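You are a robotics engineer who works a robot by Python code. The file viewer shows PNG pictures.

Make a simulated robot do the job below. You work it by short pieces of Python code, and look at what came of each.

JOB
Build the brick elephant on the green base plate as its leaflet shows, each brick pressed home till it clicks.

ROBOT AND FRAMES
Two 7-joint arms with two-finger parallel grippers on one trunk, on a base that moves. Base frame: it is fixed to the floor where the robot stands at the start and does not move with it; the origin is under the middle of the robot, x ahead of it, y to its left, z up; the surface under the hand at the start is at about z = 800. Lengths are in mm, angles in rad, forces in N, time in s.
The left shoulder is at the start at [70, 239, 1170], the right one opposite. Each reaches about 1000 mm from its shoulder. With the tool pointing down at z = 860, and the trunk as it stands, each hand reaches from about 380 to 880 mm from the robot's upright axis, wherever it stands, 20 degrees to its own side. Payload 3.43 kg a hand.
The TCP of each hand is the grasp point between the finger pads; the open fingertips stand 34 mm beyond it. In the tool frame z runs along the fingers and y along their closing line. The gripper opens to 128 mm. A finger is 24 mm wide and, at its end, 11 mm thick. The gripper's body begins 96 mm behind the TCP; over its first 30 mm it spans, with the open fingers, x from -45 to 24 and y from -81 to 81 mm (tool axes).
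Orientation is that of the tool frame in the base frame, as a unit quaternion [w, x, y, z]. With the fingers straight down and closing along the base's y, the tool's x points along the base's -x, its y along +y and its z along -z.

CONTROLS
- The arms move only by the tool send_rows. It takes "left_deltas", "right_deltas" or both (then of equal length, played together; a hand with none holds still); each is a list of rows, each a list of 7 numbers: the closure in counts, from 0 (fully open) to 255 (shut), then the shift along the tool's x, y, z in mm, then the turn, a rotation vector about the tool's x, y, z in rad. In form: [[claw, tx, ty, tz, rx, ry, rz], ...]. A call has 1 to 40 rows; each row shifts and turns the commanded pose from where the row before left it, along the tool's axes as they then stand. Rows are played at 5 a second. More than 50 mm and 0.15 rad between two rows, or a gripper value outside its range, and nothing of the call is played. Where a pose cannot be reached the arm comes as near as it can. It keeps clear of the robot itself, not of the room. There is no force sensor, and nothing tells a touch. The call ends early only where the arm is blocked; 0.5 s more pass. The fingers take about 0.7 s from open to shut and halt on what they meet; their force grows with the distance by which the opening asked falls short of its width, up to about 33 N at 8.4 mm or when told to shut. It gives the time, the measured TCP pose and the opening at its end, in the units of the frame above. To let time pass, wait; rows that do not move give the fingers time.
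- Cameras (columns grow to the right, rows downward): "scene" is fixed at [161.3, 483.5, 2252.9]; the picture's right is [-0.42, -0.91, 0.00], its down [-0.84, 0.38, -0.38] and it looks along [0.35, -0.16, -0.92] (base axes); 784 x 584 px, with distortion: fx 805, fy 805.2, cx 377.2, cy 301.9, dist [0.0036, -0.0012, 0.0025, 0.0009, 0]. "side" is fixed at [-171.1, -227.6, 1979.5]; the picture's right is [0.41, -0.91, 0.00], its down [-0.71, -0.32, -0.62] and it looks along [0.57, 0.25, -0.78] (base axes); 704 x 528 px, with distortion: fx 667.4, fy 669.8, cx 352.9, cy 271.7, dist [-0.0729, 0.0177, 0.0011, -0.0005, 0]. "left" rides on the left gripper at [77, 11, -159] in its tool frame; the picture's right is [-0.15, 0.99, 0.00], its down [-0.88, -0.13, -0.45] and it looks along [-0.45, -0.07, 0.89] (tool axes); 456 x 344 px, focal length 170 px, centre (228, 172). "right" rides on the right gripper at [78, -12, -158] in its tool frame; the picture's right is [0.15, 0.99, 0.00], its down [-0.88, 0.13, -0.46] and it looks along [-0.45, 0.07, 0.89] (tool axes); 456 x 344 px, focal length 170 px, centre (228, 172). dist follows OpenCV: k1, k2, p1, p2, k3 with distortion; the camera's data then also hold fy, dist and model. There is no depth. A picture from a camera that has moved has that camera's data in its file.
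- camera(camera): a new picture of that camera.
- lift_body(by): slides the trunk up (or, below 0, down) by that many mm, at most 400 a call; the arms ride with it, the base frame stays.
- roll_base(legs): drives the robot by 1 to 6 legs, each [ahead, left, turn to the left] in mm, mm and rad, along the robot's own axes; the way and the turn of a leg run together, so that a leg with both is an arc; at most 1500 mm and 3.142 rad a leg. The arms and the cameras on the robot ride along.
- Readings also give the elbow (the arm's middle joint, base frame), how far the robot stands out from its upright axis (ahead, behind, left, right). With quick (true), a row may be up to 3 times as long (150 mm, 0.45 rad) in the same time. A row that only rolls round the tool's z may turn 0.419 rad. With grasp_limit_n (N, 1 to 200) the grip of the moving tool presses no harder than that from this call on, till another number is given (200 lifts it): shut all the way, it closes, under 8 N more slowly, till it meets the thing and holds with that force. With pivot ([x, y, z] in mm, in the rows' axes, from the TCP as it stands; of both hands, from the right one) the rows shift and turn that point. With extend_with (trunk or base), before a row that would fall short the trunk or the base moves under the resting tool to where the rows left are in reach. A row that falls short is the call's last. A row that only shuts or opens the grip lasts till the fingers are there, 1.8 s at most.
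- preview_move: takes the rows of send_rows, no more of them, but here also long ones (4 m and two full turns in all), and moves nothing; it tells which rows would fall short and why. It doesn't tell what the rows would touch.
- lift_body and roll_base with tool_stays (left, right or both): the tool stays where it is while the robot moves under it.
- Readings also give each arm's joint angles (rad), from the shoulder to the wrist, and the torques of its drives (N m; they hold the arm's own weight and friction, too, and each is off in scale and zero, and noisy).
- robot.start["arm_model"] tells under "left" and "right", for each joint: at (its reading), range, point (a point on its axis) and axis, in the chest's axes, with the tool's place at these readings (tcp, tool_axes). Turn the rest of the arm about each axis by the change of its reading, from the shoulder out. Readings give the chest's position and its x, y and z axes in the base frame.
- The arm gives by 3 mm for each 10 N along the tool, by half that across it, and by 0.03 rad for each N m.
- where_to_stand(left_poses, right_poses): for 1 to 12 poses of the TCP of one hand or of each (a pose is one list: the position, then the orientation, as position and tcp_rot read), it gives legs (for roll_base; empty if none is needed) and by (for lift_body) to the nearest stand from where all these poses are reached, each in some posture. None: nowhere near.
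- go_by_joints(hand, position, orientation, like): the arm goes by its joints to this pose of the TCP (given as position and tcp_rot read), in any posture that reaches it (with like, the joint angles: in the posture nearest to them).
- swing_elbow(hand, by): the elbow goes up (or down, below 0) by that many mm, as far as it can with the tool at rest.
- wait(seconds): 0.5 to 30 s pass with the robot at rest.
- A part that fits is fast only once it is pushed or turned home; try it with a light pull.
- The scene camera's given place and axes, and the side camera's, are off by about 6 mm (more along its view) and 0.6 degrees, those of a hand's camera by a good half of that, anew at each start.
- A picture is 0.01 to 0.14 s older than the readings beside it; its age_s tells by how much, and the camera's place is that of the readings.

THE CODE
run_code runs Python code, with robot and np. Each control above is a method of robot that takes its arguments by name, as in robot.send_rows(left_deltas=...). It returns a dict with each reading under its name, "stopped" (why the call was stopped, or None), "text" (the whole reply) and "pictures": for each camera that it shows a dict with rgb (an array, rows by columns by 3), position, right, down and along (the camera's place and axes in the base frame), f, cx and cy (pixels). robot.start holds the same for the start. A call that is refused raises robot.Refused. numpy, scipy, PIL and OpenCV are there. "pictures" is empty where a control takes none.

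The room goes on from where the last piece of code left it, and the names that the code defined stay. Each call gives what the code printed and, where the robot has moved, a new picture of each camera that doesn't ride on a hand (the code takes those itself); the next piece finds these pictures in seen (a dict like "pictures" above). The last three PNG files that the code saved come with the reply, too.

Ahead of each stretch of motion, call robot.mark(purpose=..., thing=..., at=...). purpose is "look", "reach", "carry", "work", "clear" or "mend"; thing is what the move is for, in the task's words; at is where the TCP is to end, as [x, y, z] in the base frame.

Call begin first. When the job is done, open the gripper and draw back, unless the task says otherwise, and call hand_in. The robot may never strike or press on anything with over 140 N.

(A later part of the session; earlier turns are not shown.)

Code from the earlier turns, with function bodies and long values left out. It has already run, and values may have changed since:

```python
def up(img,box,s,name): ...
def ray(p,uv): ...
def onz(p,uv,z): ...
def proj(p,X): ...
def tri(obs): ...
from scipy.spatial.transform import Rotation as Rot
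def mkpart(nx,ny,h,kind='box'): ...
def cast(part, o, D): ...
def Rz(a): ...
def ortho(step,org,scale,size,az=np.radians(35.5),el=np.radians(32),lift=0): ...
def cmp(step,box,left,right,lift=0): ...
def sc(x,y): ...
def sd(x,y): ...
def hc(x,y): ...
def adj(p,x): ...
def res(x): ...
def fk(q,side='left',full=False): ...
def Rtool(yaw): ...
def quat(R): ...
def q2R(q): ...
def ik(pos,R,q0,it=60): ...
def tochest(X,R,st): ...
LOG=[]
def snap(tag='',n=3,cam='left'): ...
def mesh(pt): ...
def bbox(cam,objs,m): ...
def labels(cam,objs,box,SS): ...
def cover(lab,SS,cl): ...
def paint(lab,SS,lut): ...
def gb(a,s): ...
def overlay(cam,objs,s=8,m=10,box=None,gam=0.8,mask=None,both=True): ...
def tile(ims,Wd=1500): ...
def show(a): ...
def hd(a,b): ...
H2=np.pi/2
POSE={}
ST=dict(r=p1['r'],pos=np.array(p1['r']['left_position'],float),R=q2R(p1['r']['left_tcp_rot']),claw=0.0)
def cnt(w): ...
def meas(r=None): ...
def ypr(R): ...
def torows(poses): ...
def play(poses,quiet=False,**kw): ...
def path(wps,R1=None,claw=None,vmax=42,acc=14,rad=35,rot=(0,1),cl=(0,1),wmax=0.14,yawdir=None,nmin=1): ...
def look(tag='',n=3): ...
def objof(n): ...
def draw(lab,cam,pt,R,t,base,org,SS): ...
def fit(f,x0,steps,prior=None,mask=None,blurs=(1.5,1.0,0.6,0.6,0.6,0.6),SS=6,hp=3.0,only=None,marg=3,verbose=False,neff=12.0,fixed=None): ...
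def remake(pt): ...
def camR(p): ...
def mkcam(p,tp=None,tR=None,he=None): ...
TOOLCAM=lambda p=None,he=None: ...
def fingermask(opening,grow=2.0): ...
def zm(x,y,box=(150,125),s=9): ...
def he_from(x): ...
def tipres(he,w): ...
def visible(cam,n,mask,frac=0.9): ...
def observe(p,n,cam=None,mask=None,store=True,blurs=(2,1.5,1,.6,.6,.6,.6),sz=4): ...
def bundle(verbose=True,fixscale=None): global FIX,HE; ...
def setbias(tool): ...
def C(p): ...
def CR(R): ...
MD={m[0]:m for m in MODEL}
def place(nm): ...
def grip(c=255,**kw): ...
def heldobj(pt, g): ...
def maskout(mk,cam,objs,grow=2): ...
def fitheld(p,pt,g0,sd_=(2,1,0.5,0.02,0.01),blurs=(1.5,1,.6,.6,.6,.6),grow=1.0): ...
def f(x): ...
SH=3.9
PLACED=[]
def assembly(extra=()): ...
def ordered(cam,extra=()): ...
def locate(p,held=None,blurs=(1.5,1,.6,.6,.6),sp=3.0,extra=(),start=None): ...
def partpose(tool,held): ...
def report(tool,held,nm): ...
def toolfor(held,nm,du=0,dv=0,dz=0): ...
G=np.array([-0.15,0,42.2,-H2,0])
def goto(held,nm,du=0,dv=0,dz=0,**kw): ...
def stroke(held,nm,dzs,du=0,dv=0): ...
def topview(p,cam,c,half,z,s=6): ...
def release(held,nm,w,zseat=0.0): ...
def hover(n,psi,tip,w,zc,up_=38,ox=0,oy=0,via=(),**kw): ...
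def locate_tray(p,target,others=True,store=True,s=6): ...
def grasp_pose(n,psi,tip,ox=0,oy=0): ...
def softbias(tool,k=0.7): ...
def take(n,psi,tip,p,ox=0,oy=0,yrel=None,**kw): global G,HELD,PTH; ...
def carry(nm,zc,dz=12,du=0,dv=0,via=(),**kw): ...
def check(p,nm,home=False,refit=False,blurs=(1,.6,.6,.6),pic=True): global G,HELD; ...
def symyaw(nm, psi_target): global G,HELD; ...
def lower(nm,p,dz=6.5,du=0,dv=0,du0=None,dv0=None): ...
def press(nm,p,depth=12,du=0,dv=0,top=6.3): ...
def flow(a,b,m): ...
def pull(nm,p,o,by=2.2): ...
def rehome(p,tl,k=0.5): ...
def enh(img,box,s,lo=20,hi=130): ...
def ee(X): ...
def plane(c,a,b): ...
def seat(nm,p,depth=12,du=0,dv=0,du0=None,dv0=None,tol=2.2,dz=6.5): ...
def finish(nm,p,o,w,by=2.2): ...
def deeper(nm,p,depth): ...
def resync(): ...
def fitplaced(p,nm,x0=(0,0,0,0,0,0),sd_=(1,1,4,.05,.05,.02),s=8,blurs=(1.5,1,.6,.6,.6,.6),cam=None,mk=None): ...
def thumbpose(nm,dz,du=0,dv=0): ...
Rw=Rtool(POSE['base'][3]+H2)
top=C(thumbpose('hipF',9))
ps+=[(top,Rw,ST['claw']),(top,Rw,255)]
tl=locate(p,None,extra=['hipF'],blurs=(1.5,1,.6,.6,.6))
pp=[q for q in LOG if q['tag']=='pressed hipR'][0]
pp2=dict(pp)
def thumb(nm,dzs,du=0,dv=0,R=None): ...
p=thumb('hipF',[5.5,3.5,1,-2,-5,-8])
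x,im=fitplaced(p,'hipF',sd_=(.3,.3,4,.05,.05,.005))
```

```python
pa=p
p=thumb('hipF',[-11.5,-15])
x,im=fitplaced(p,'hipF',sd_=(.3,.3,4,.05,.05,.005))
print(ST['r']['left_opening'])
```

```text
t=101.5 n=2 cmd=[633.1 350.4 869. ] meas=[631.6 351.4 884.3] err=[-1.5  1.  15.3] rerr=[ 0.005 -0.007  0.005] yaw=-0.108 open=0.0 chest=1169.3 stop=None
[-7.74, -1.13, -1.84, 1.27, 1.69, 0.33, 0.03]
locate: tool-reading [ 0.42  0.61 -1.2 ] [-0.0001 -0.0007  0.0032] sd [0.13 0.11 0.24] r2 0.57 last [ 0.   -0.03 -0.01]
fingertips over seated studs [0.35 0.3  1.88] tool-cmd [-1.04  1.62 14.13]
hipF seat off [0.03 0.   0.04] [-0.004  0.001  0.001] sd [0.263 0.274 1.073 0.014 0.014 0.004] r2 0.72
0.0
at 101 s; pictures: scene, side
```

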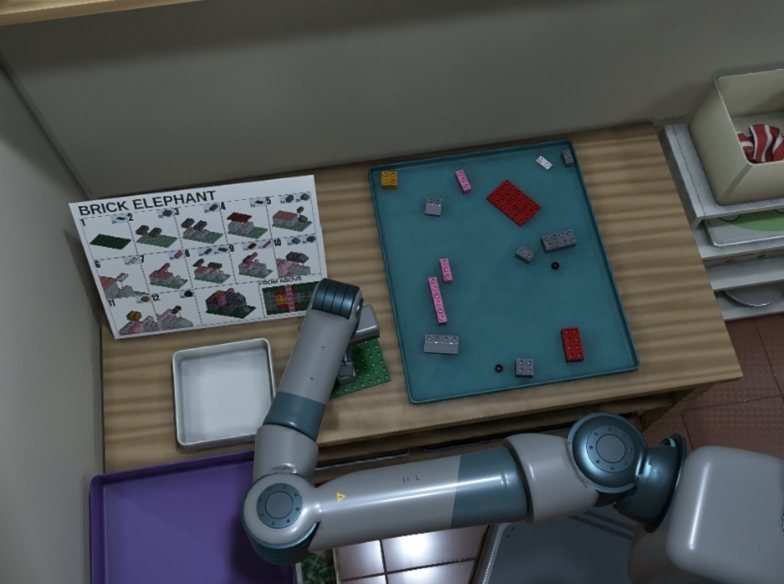

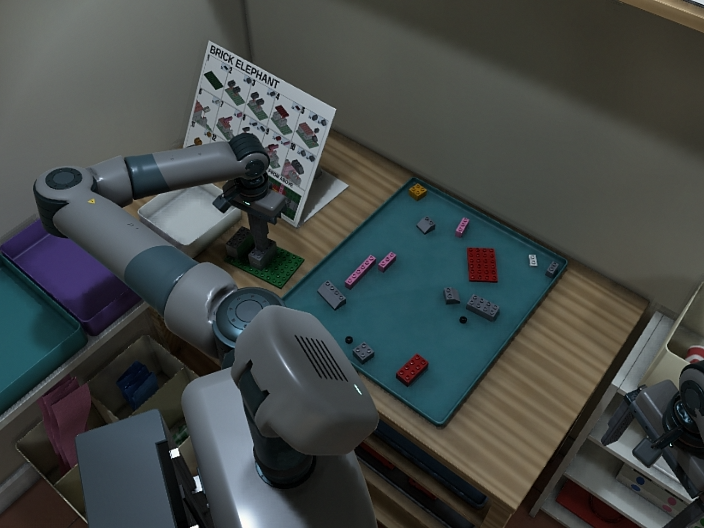

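```python
PLACED.append('hipF')
B0=np.array([-1.0,1.7,-1.8]); BR0=Rot.from_rotvec([0.003,-0.002,0.003]).as_matrix(); ST['b']=B0.copy(); ST['bR']=BR0
THING='red 4x6 plate'
psi=POSE['redpl'][3]+np.pi
p=hover('redpl',psi,2.3,78,925,up_=36,cl=(0.25,0.7))
locate_tray(p,'redpl'); print(ST['r']['left_joint angles'])
```

```text
t=105.4 n=17 cmd=[ 820.6 -111.   877.7] meas=[ 821.  -109.1  872.6] err=[ 0.4  1.9 -5.1] rerr=[ 0.007 -0.003  0.001] yaw=0.366 open=77.8 chest=1165.6 stop=None
g24c 0.8, p3a 0.75, g12 0.8, white 0.9, redpl 0.78, s22b 0.92, 
target resid [ 0.075 -0.049 -0.44   0.001]
tool-reading [-0.15 -0.4   0.23] tool-cmd [ 0.22  1.47 -4.91] redpl [ 819.611 -109.225  803.675   -2.773] HE [  75.83   14.02 -157.39]
[1.473, 1.021, -1.564, 1.492, 1.52, -1.491, 1.609]
at 105 s; pictures: scene, side, v45.png
```

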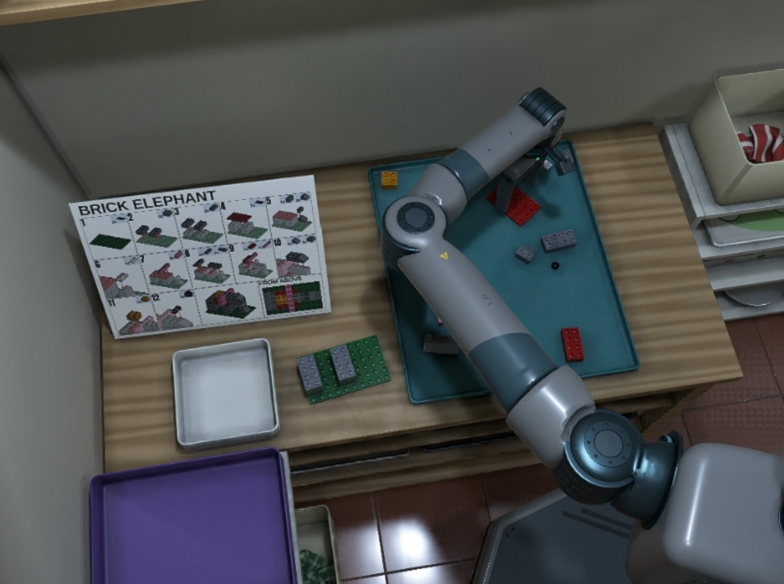

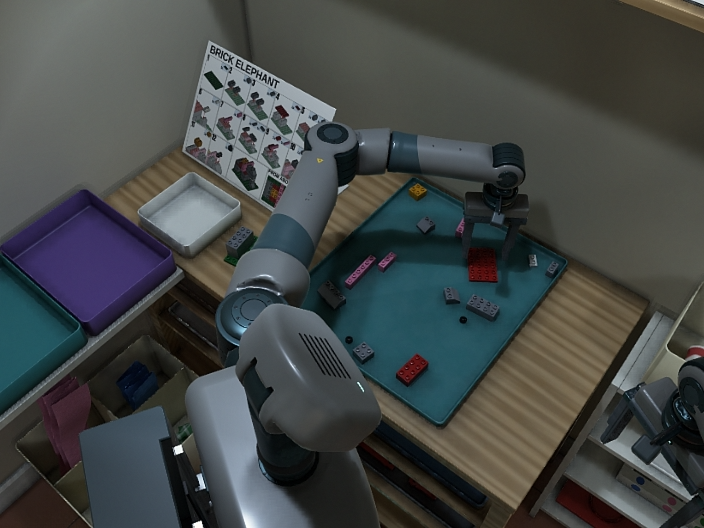

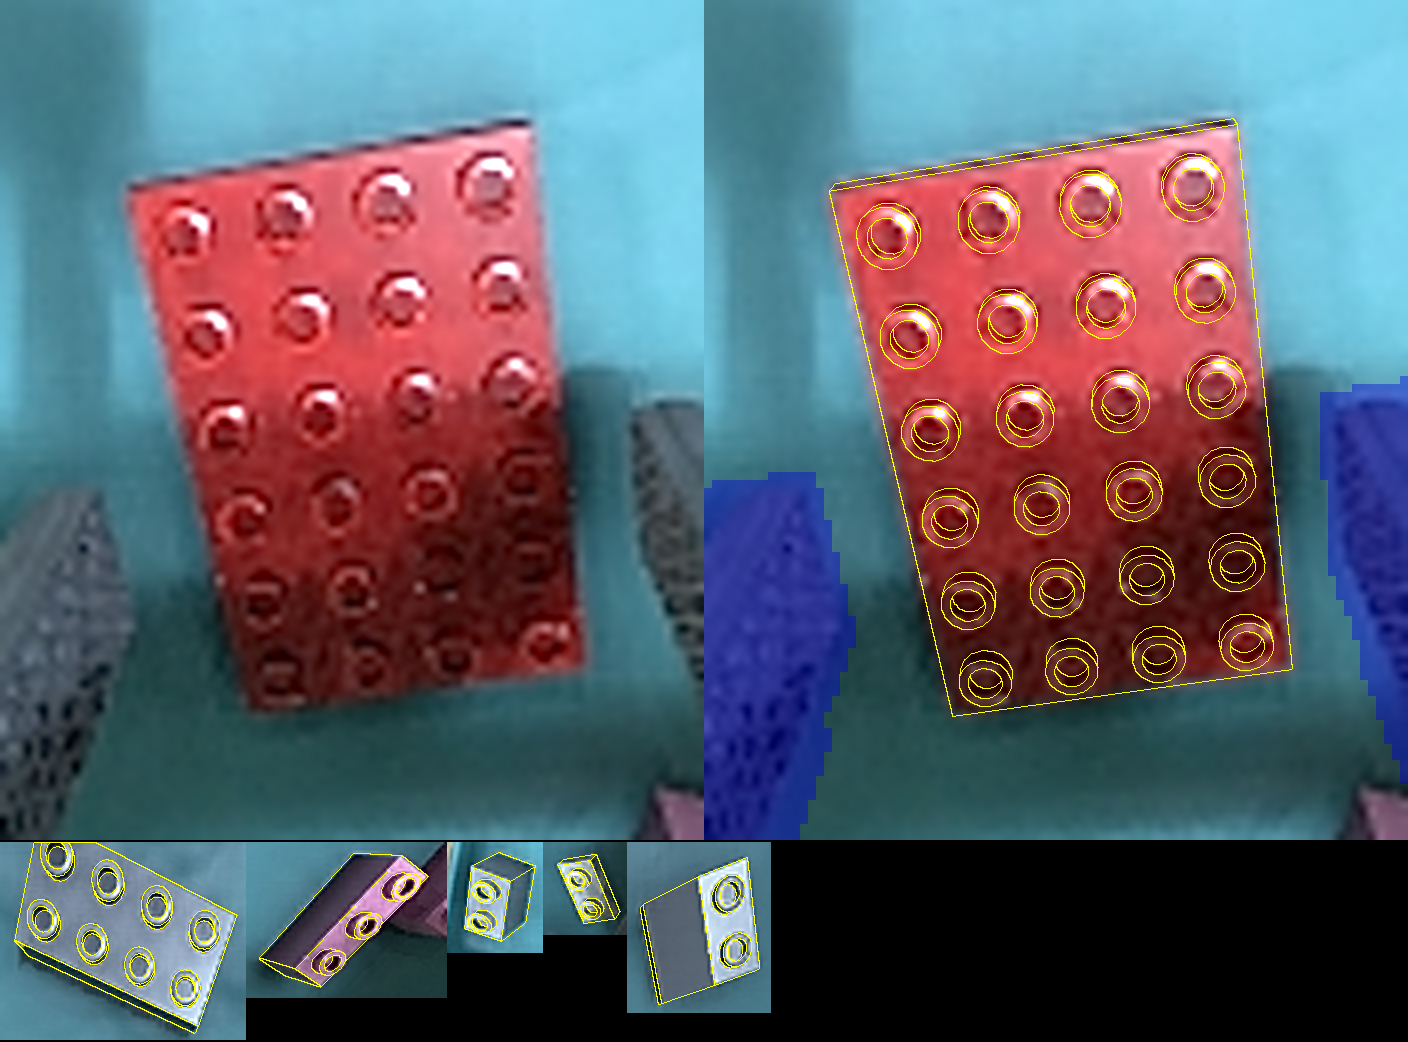

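```python
ST['R']=Rot.from_rotvec([0.0055,-0.0035,0.003]).as_matrix()@ST['R']; ST['pos']=p['tool'][0].copy()
B0=np.zeros(3); BR0=np.eye(3); ST['b']=B0.copy(); ST['bR']=BR0
def rehome(p,tl,k=0.5):
    tp,tR=meas(p['r']); tp=k*tp+(1-k)*(ST['pos']+B0); dy=ypr(tR)[0]-ypr(tl[1])[0]; Rd=Rz(dy); b=POSE['base']
    new=tp+Rd@(b[:3]-tl[0]); print('plate moved',np.round(new[:2]-b[:2],2),round(dy,4)); b[:2]=new[:2]; b[3]+=dy
    p['tool']=(np.r_[tp[:2],tl[0][2]],Rd@tl[1]); return p['tool']
psi=POSE['redpl'][3]+np.pi
q=take('redpl',psi,2.3,p)
print(q['r']['left_joint torques'])
```

```text
t=106.8 n=5 cmd=[ 819.6 -109.2  840. ] meas=[ 819.2 -108.4  841.3] err=[-0.4  0.8  1.3] rerr=[-0.004  0.003 -0.006] yaw=0.364 open=77.8 chest=1165.6 stop=None
t=107.8 n=1 cmd=[ 819.6 -109.2  840. ] meas=[ 819.3 -108.4  841.1] err=[-0.3  0.8  1.1] rerr=[-0.003  0.006 -0.006] yaw=0.364 open=62.9 chest=1165.6 stop=None
4 parts; tool-reading [ 0.1  -0.65 -0.49] tool-target [-0.21  0.17  0.64] [-0.0031  0.0053]
held [ 0.133  0.    36.839 -3.142  0.   ] -> [ 0.66   0.126 36.853 -3.139  0.001] [0.06 0.05 0.05 0.   0.  ] 0.72
[19.46, 4.15, 9.17, 0.47, 0.0, -0.06, 0.06]
at 108 s; pictures: scene, side, v46.png
```

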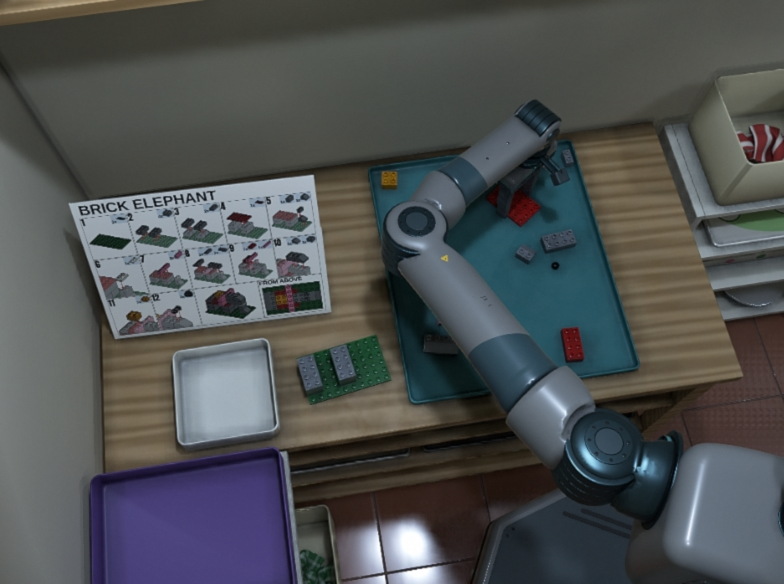

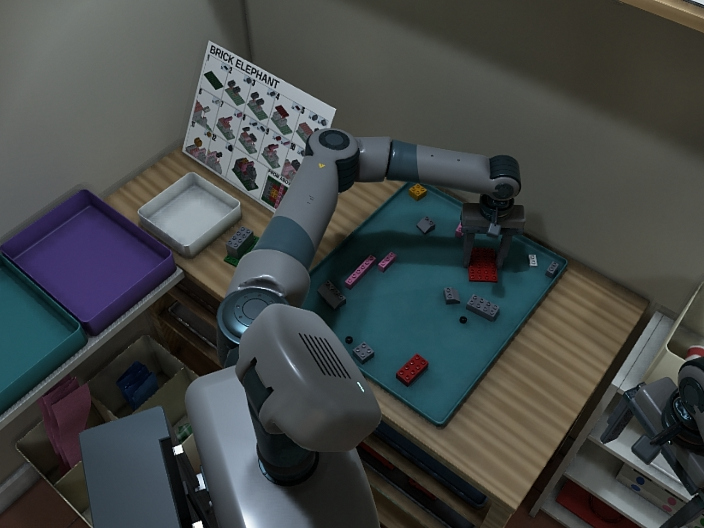

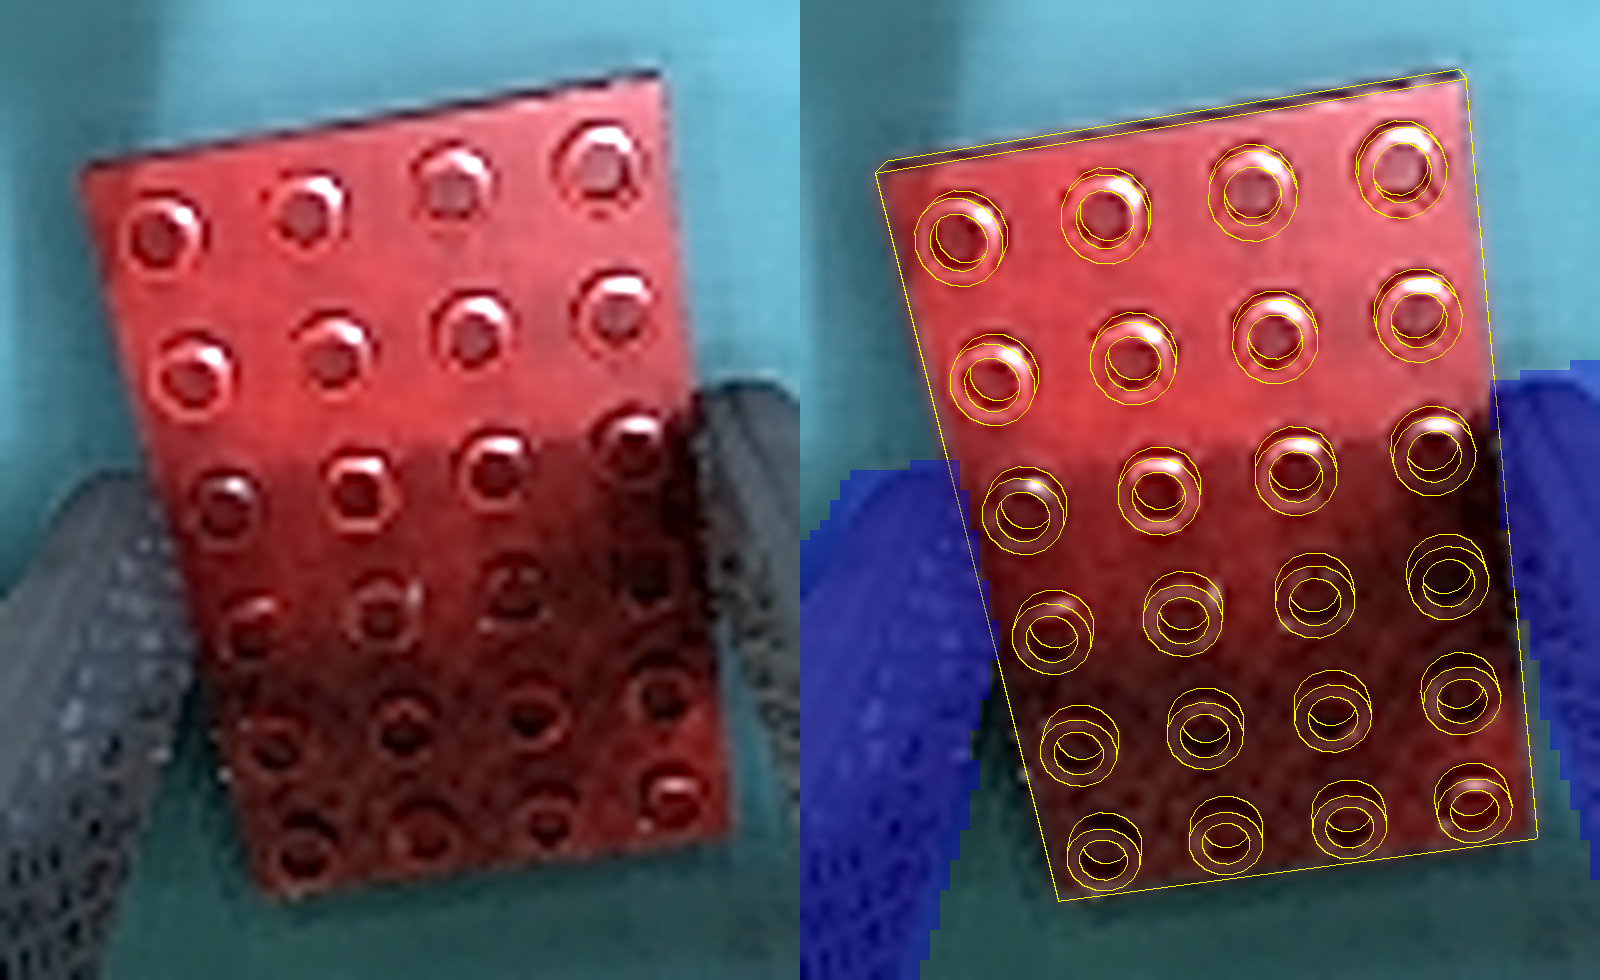

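```python
symyaw('redpl',1.46); ST['b']=B0.copy()
p=carry('redpl',920,dz=13)
g,sg,r2,im=fitheld(p,PTH,G,sd_=(1,0.5,0.5,0.01,0.03),blurs=(1.5,1,.6,.6,.6)); print(np.round(g,3),np.round(sg,3),r2)
o=check(p,'redpl',home=True,refit=True)
```

```text
t=112.1 n=18 cmd=[635.3 383.5 893.4] meas=[634.9 385.5 895.1] err=[-0.4  2.   1.7] rerr=[-0.001  0.     0.001] yaw=1.460 open=62.9 chest=1170.0 stop=None
[ 0.725  0.227 37.315 -3.139 -0.012] [0.141 0.078 0.3   0.002 0.006] 0.42319914820909676
held now [ 0.562  0.242 36.856 -3.14  -0.001] [0.09 0.08 0.05 0.   0.  ] 0.42
locate: tool-reading [-0.25  0.43  0.67] [-0.0001  0.      0.0014] sd [0.21 0.14 0.37] r2 0.61 last [ 0.01 -0.01  0.  ]
plate moved [ 0.4  -1.42] -0.0014
redpl off (u,v,z) [-2.21 -1.03 15.38] tilt u,v, yaw [0.     0.0005 0.0023]
tool-cmd [-0.2   1.    2.38]
at 112 s; pictures: scene, side, v47.png
```

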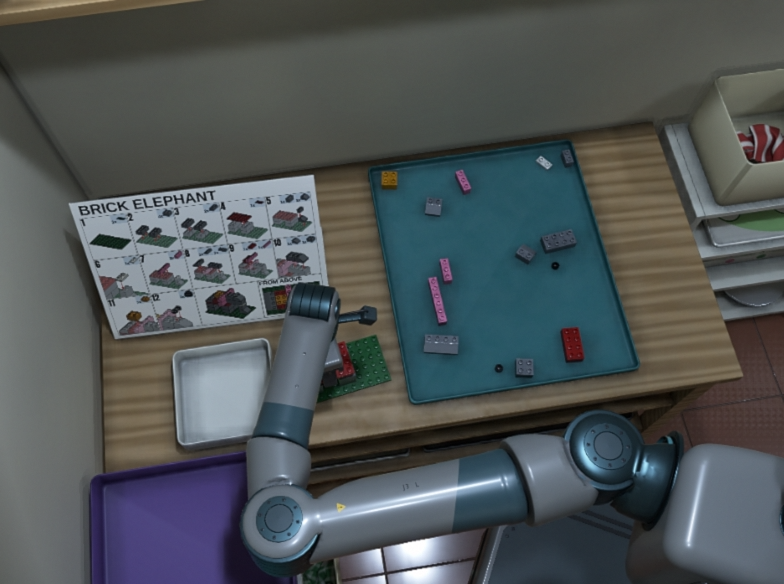

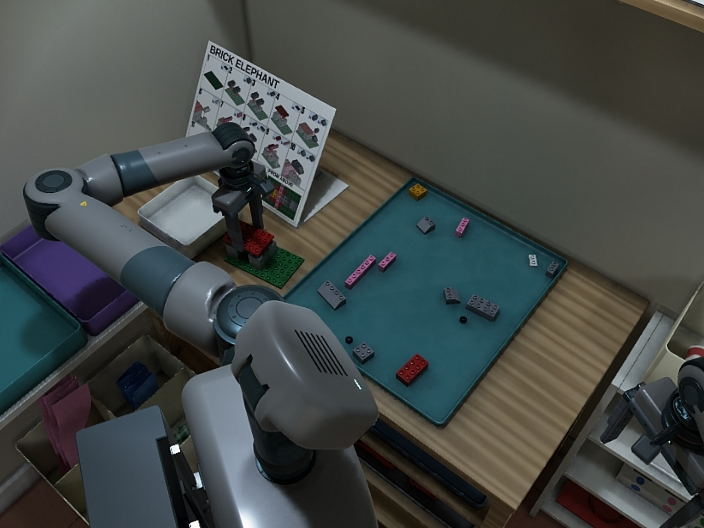

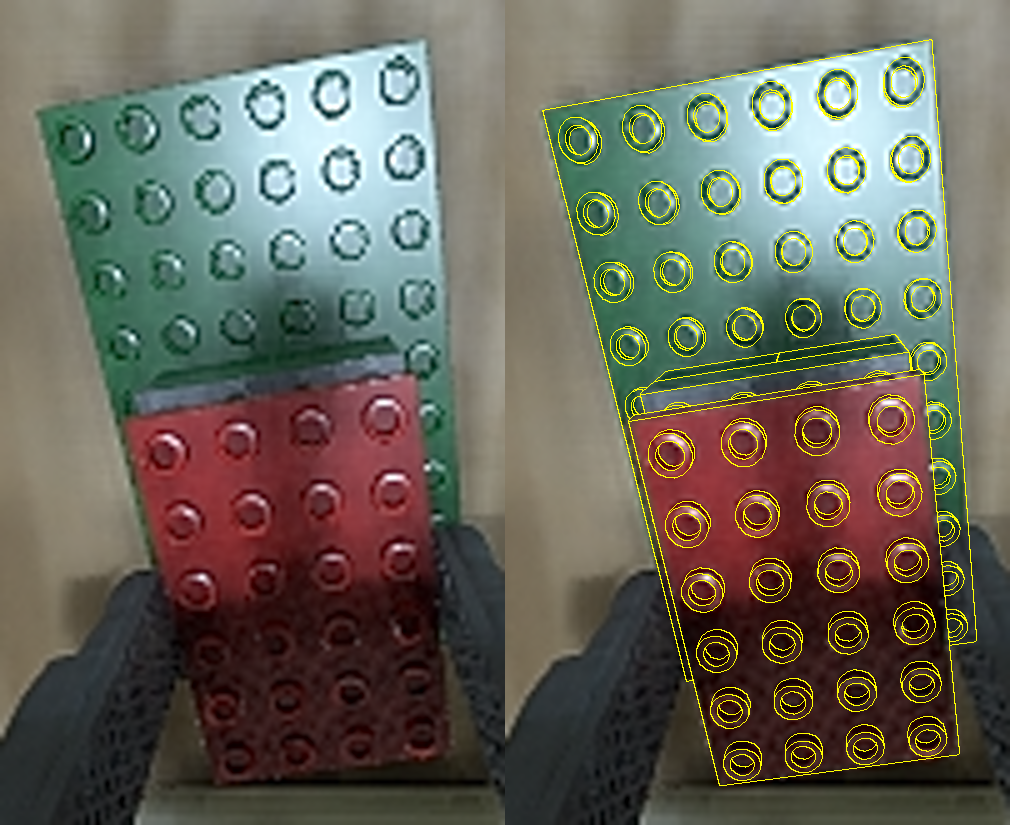

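```python
G[4]=-0.006; G[0]=0.62; G[2]=37.0; HELD=heldobj(PTH,G)
def touch(nm,p,to=1.2,du=0,dv=0,top=6.0):
    softbias(p['tool'],1.0)
    robot.mark(purpose='work',thing=THING,at=toolfor(HELD,nm)[0].tolist())
    r=play(stroke(HELD,nm,[top,top-0.8,top-2,(top-2+to)/2,to],du,dv)); print(r['left_joint torques']); return look('touch '+nm)
p=lower('redpl',p,6.8); o=check(p,'redpl',pic=False)
p=touch('redpl',p); o=check(p,'redpl',refit=True)
```

```text
t=113.2 n=3 cmd=[636.1 381.4 885.2] meas=[635.5 382.8 885.8] err=[-0.6  1.4  0.6] rerr=[ 0.004 -0.002 -0.001] yaw=1.456 open=62.9 chest=1170.0 stop=None
locate: tool-reading [ 0.64 -2.05  0.62] [-0.0004  0.0001  0.0028] sd [0.21 0.13 0.37] r2 0.58 last [ 0.09 -0.02  0.03]
redpl off (u,v,z) [1.37 0.47 5.88] tilt u,v, yaw [0.0014 0.0042 0.0008]
tool-cmd [ 0.06 -0.66  1.22]
t=114.4 n=5 cmd=[635.8 383.  880.5] meas=[635.5 384.5 883.8] err=[-0.3  1.5  3.3] rerr=[ 0.001 -0.001  0.003] yaw=1.460 open=62.9 chest=1171.0 stop=None
[-5.42, 2.03, 6.65, 0.21, 0.28, 0.16, 0.13]
held now [ 0.612  0.239 37.007 -3.139 -0.006] [0.09 0.07 0.05 0.   0.  ] 0.48
locate: tool-reading [ 0.26 -2.08  1.02] [-0.0005  0.0001 -0.0041] sd [0.2  0.13 0.35] r2 0.61 last [ 0.11 -0.07  0.16]
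redpl off (u,v,z) [-0.09 -0.14  4.28] tilt u,v, yaw [ 0.0003  0.0002 -0.0013]
tool-cmd [-0.08 -0.54  4.3 ]
at 114 s; pictures: scene, side, v48.png
```

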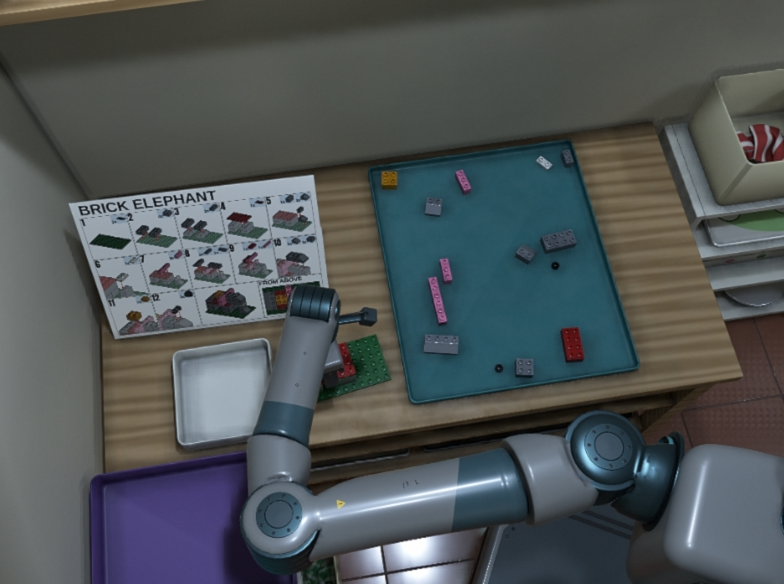

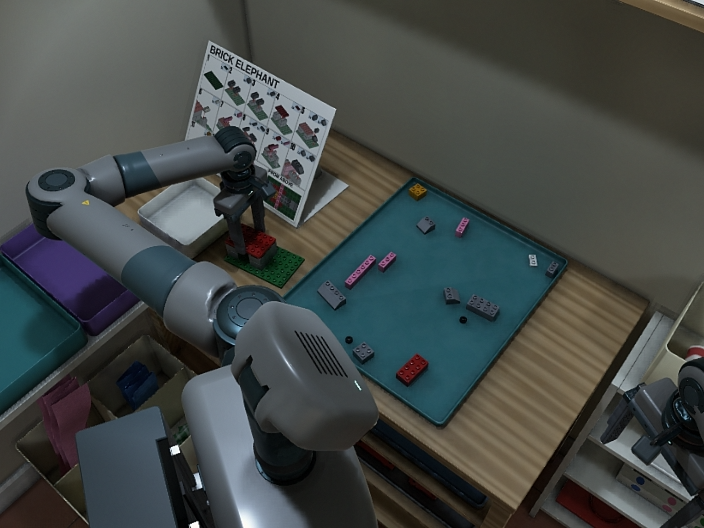

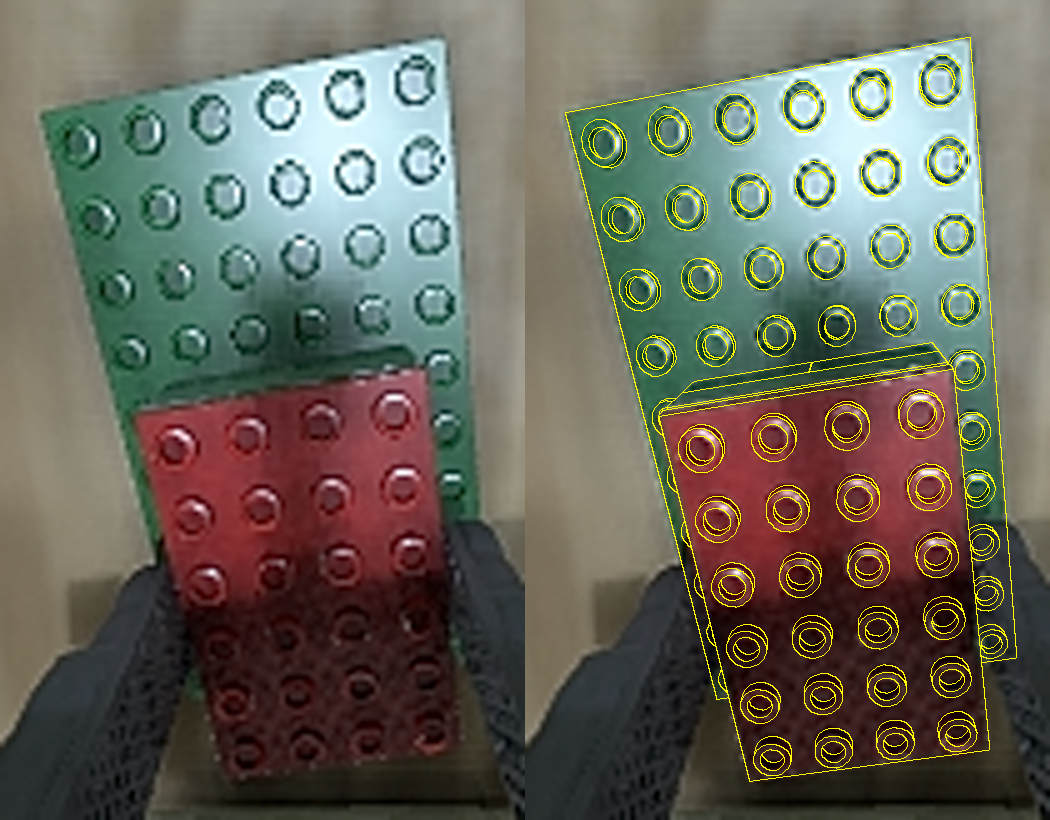

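```python
p,o=deeper('redpl',p,4.5)
```

```text
t=115.0 n=2 cmd=[635.8 383.  874.8] meas=[635.3 384.4 883.5] err=[-0.5  1.4  8.7] rerr=[ 0.002 -0.005  0.003] yaw=1.460 open=62.9 chest=1170.8 stop=None
[-6.39, 0.03, 3.41, 0.49, 1.04, 0.25, 0.11] 62.9
held now [ 0.607  0.252 37.016 -3.139 -0.007] [0.09 0.07 0.05 0.   0.  ] 0.48
locate: tool-reading [ 0.21 -1.97  0.94] [-0.0004 -0.0002 -0.0035] sd [0.2  0.13 0.35] r2 0.6 last [ 0.1  -0.04  0.07]
redpl off (u,v,z) [-0.13 -0.23  3.89] tilt u,v, yaw [ 0.0047  0.0024 -0.0008]
tool-cmd [-0.32 -0.54  9.61]
at 115 s; pictures: scene, side, v49.png
```

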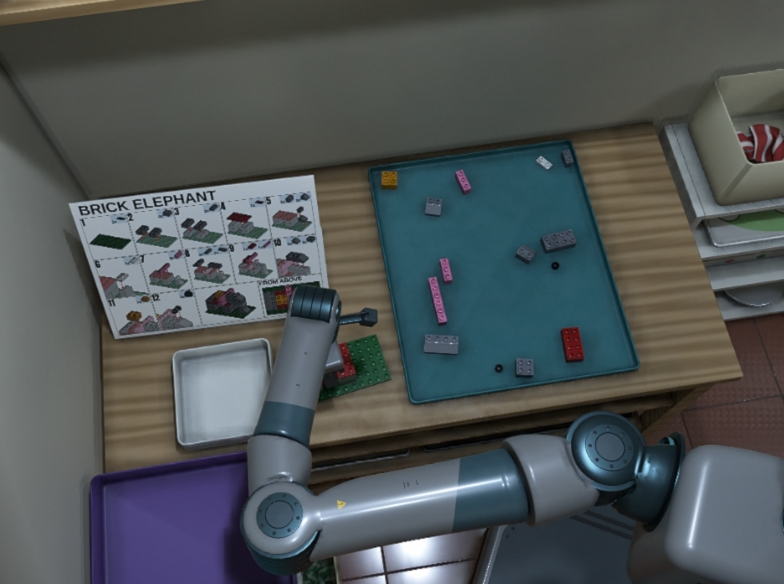

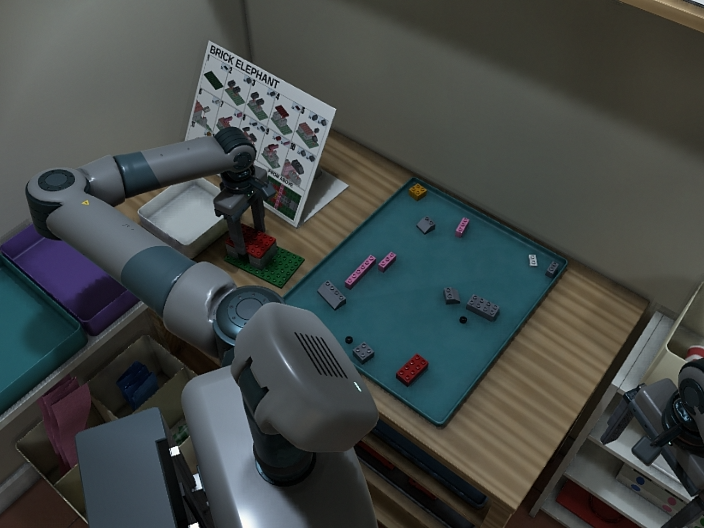

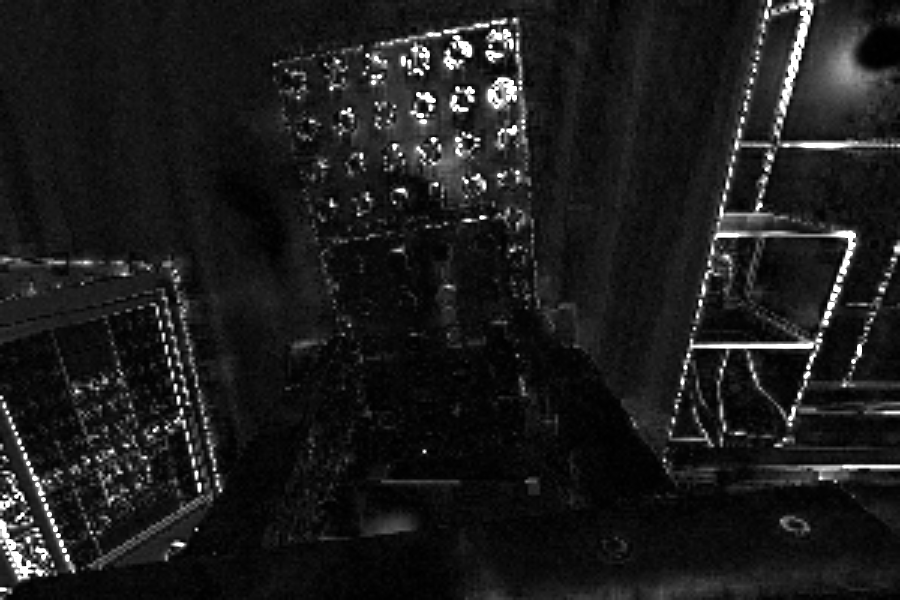

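```python
p,o=deeper('redpl',p,13)
```

```text
t=116.0 n=3 cmd=[635.8 383.  866.3] meas=[636.5 384.4 882.5] err=[ 0.7  1.4 16.2] rerr=[ 0.001 -0.009  0.003] yaw=1.460 open=63.1 chest=1175.2 stop=None
[-7.27, -1.49, -0.82, -0.06, 0.46, 0.53, 0.17] 63.1
held now [ 1.035  0.151 37.005 -3.14  -0.009] [0.08 0.07 0.05 0.   0.  ] 0.5
locate: tool-reading [-1.17 -1.92  0.62] [-0.0003 -0.0001 -0.0022] sd [0.2  0.13 0.34] r2 0.59 last [ 0.09 -0.05  0.02]
redpl off (u,v,z) [-0.56 -0.16  2.57] tilt u,v, yaw [ 0.0089  0.0036 -0.0004]
tool-cmd [-0.51 -0.49 16.77]
at 116 s; pictures: scene, side, v50.png
```

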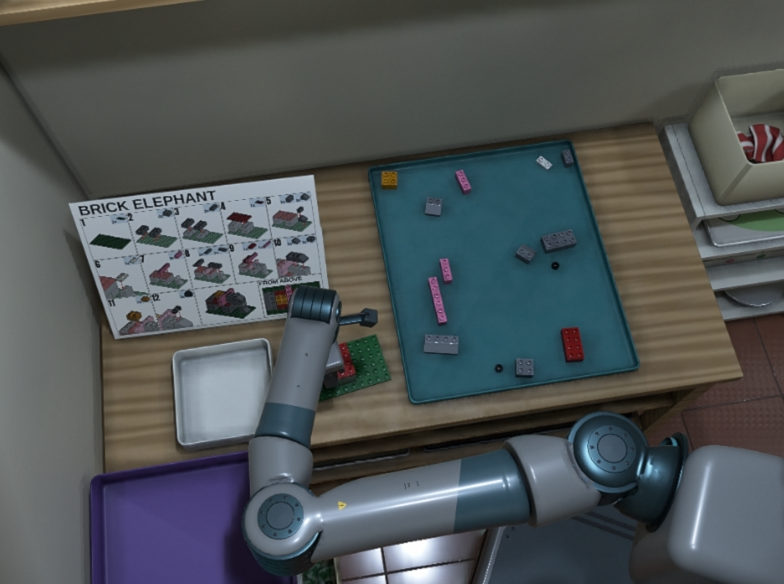

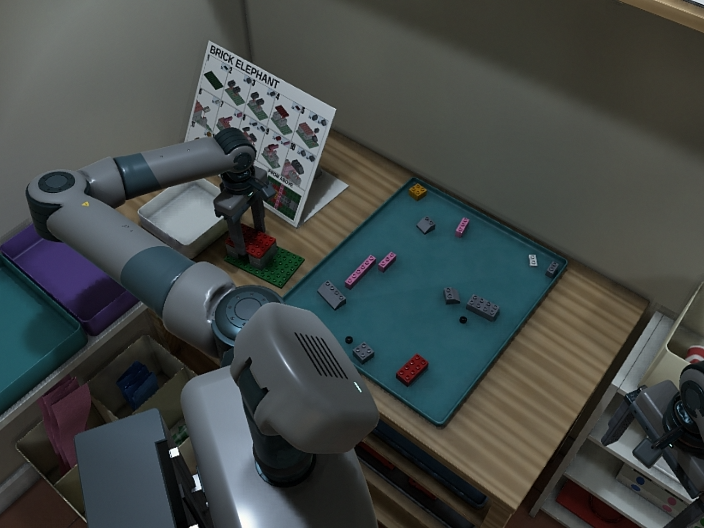

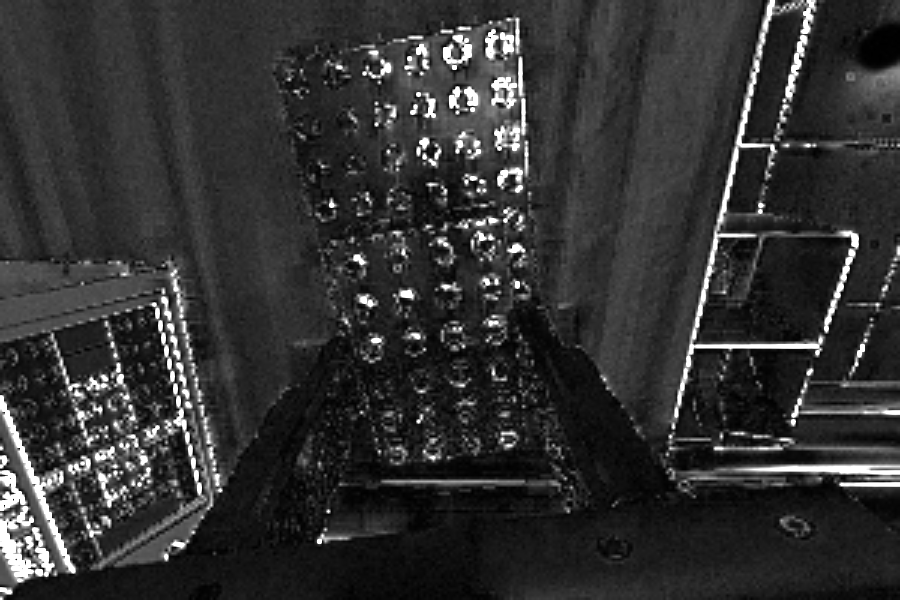

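```python
b=ST['pos'].copy(); zfree=p['tool'][0][2]-1.2-0.5
robot.mark(purpose='work',thing=THING,at=thumbpose('redpl',0).tolist())
play([(np.r_[b[:2],z],ST['R'],255) for z in((b[2]+zfree)/2,zfree,zfree)]+[(np.r_[b[:2],zfree],ST['R'],cnt(72))])
pr=look('redpl released'); tl=locate(pr,None,extra=['redpl'],blurs=(1,.6)); 
def locate_wo(p,nm,grow=4,**kw):
    # locate from everything but the part in question
    tp,tR=p.get('tool') or meas(p['r']); t,a=place(nm); held=(MD[nm][1],tR.T@Rz(a),tR.T@(t+[0,0,2]-tp))
    was=nm in PLACED
    if was: PLACED.remove(nm); 
    tl=locate(p,held,**kw)
    if was: PLACED.append(nm)
    return tl
tl=locate_wo(pr,'redpl',blurs=(1.5,1,.6,.6,.6,.6)); x,im=fitplaced(pr,'redpl',x0=(0,0,3,0,0,0),sd_=(2,2,5,.05,.05,.02)); show(im)
```

```text
t=117.2 n=4 cmd=[635.8 383.  881.4] meas=[636.  384.4 882.1] err=[0.2 1.4 0.7] rerr=[-0.003 -0.002 -0.005] yaw=1.452 open=71.8 chest=1175.1 stop=None
locate: tool-reading [-0.74 -1.82 -0.11] [-0.0002  0.0001  0.0024] sd [0.11 0.12 0.27] r2 0.48 last [-0.11 -0.51  0.25]
locate: tool-reading [-0.57 -2.14  0.68] [-0.0005  0.0001 -0.0004] sd [0.21 0.13 0.36] r2 0.56 last [0.01 0.02 0.03]
redpl seat off [-0.24  0.24  3.43] [ 0.01   0.001 -0.004] sd [0.114 0.063 0.228 0.007 0.005 0.002] r2 0.71
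at 117 s; pictures: scene, side, v51.png
```

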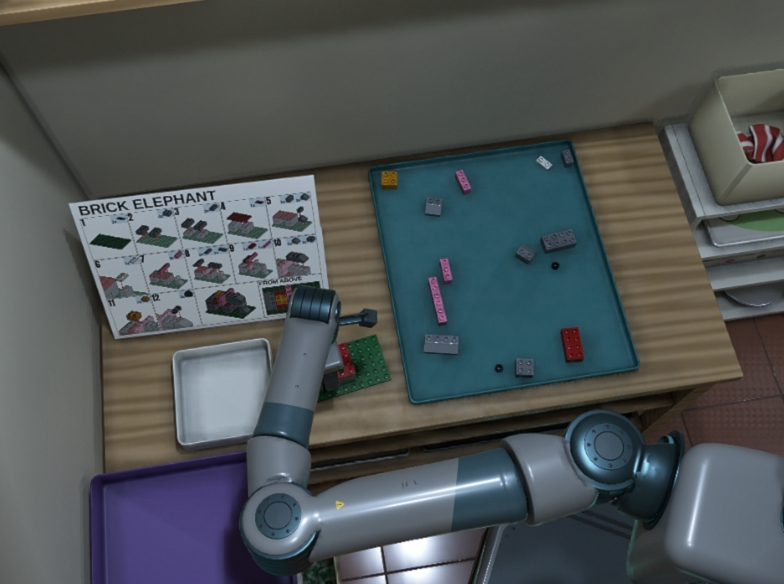

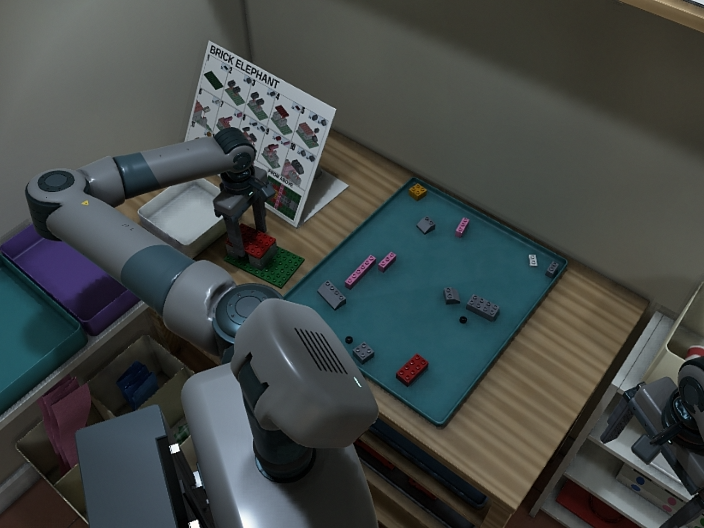

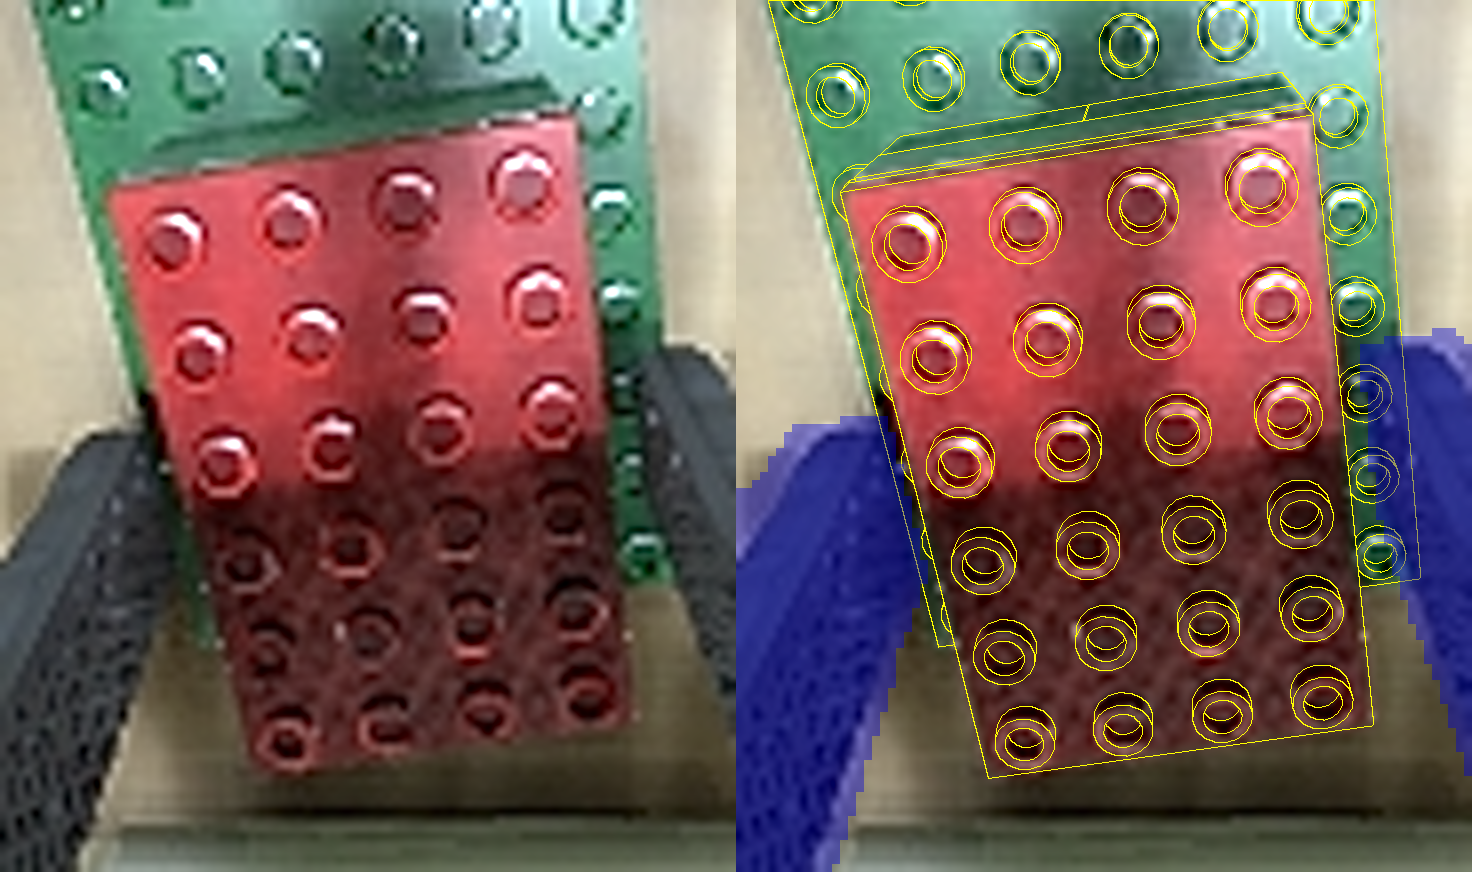

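```python
softbias(pr['tool'],1.0); ST['bR']=np.eye(3)
Rw=Rtool(POSE['base'][3]+np.pi)
top=C(thumbpose('redpl',10.5))
ps=path([top],Rw,vmax=12,acc=6); ps+=[(top,Rw,ST['claw']),(top,Rw,255)]
play(ps)
p=thumb('redpl',[7,5,2,-2,-5.5,-9])
tl=locate_wo(p,'redpl',blurs=(1,.6,.6,.6)); x,im=fitplaced(p,'redpl',x0=(0,0,1.5,0,0,0),sd_=(2,2,5,.05,.05,.02)); show(im)
```

```text
t=119.1 n=6 cmd=[636.1 383.5 897. ] meas=[635.9 383.4 897.3] err=[-0.2 -0.1  0.3] rerr=[-0.002 -0.004 -0.005] yaw=1.455 open=0.0 chest=1175.2 stop=None
t=120.7 n=6 cmd=[636.1 383.5 877.5] meas=[635.1 384.3 892.4] err=[-1.   0.8 14.9] rerr=[ 0.001 -0.007 -0.005] yaw=1.455 open=0.0 chest=1179.1 stop=None
[-7.38, -1.42, -0.29, 0.48, 0.91, 0.5, 0.07]
locate: tool-reading [ 0.18 -0.99 -0.53] [0.0004 0.0002 0.0008] sd [0.11 0.12 0.28] r2 0.64 last [ 0.01 -0.    0.01]
fingertips over seated studs [-0.49 -0.49  4.03] tool-cmd [-0.83 -0.17 14.4 ]
locate: tool-reading [ 0.23 -0.84  0.68] [-0.0004  0.      0.0001] sd [0.19 0.14 0.35] r2 0.57 last [0.   0.01 0.01]
redpl seat off [-0.37  0.1   3.7 ] [ 0.02   0.011 -0.004] sd [0.157 0.075 0.361 0.011 0.012 0.002] r2 0.82
at 121 s; pictures: scene, side, v52.png
```

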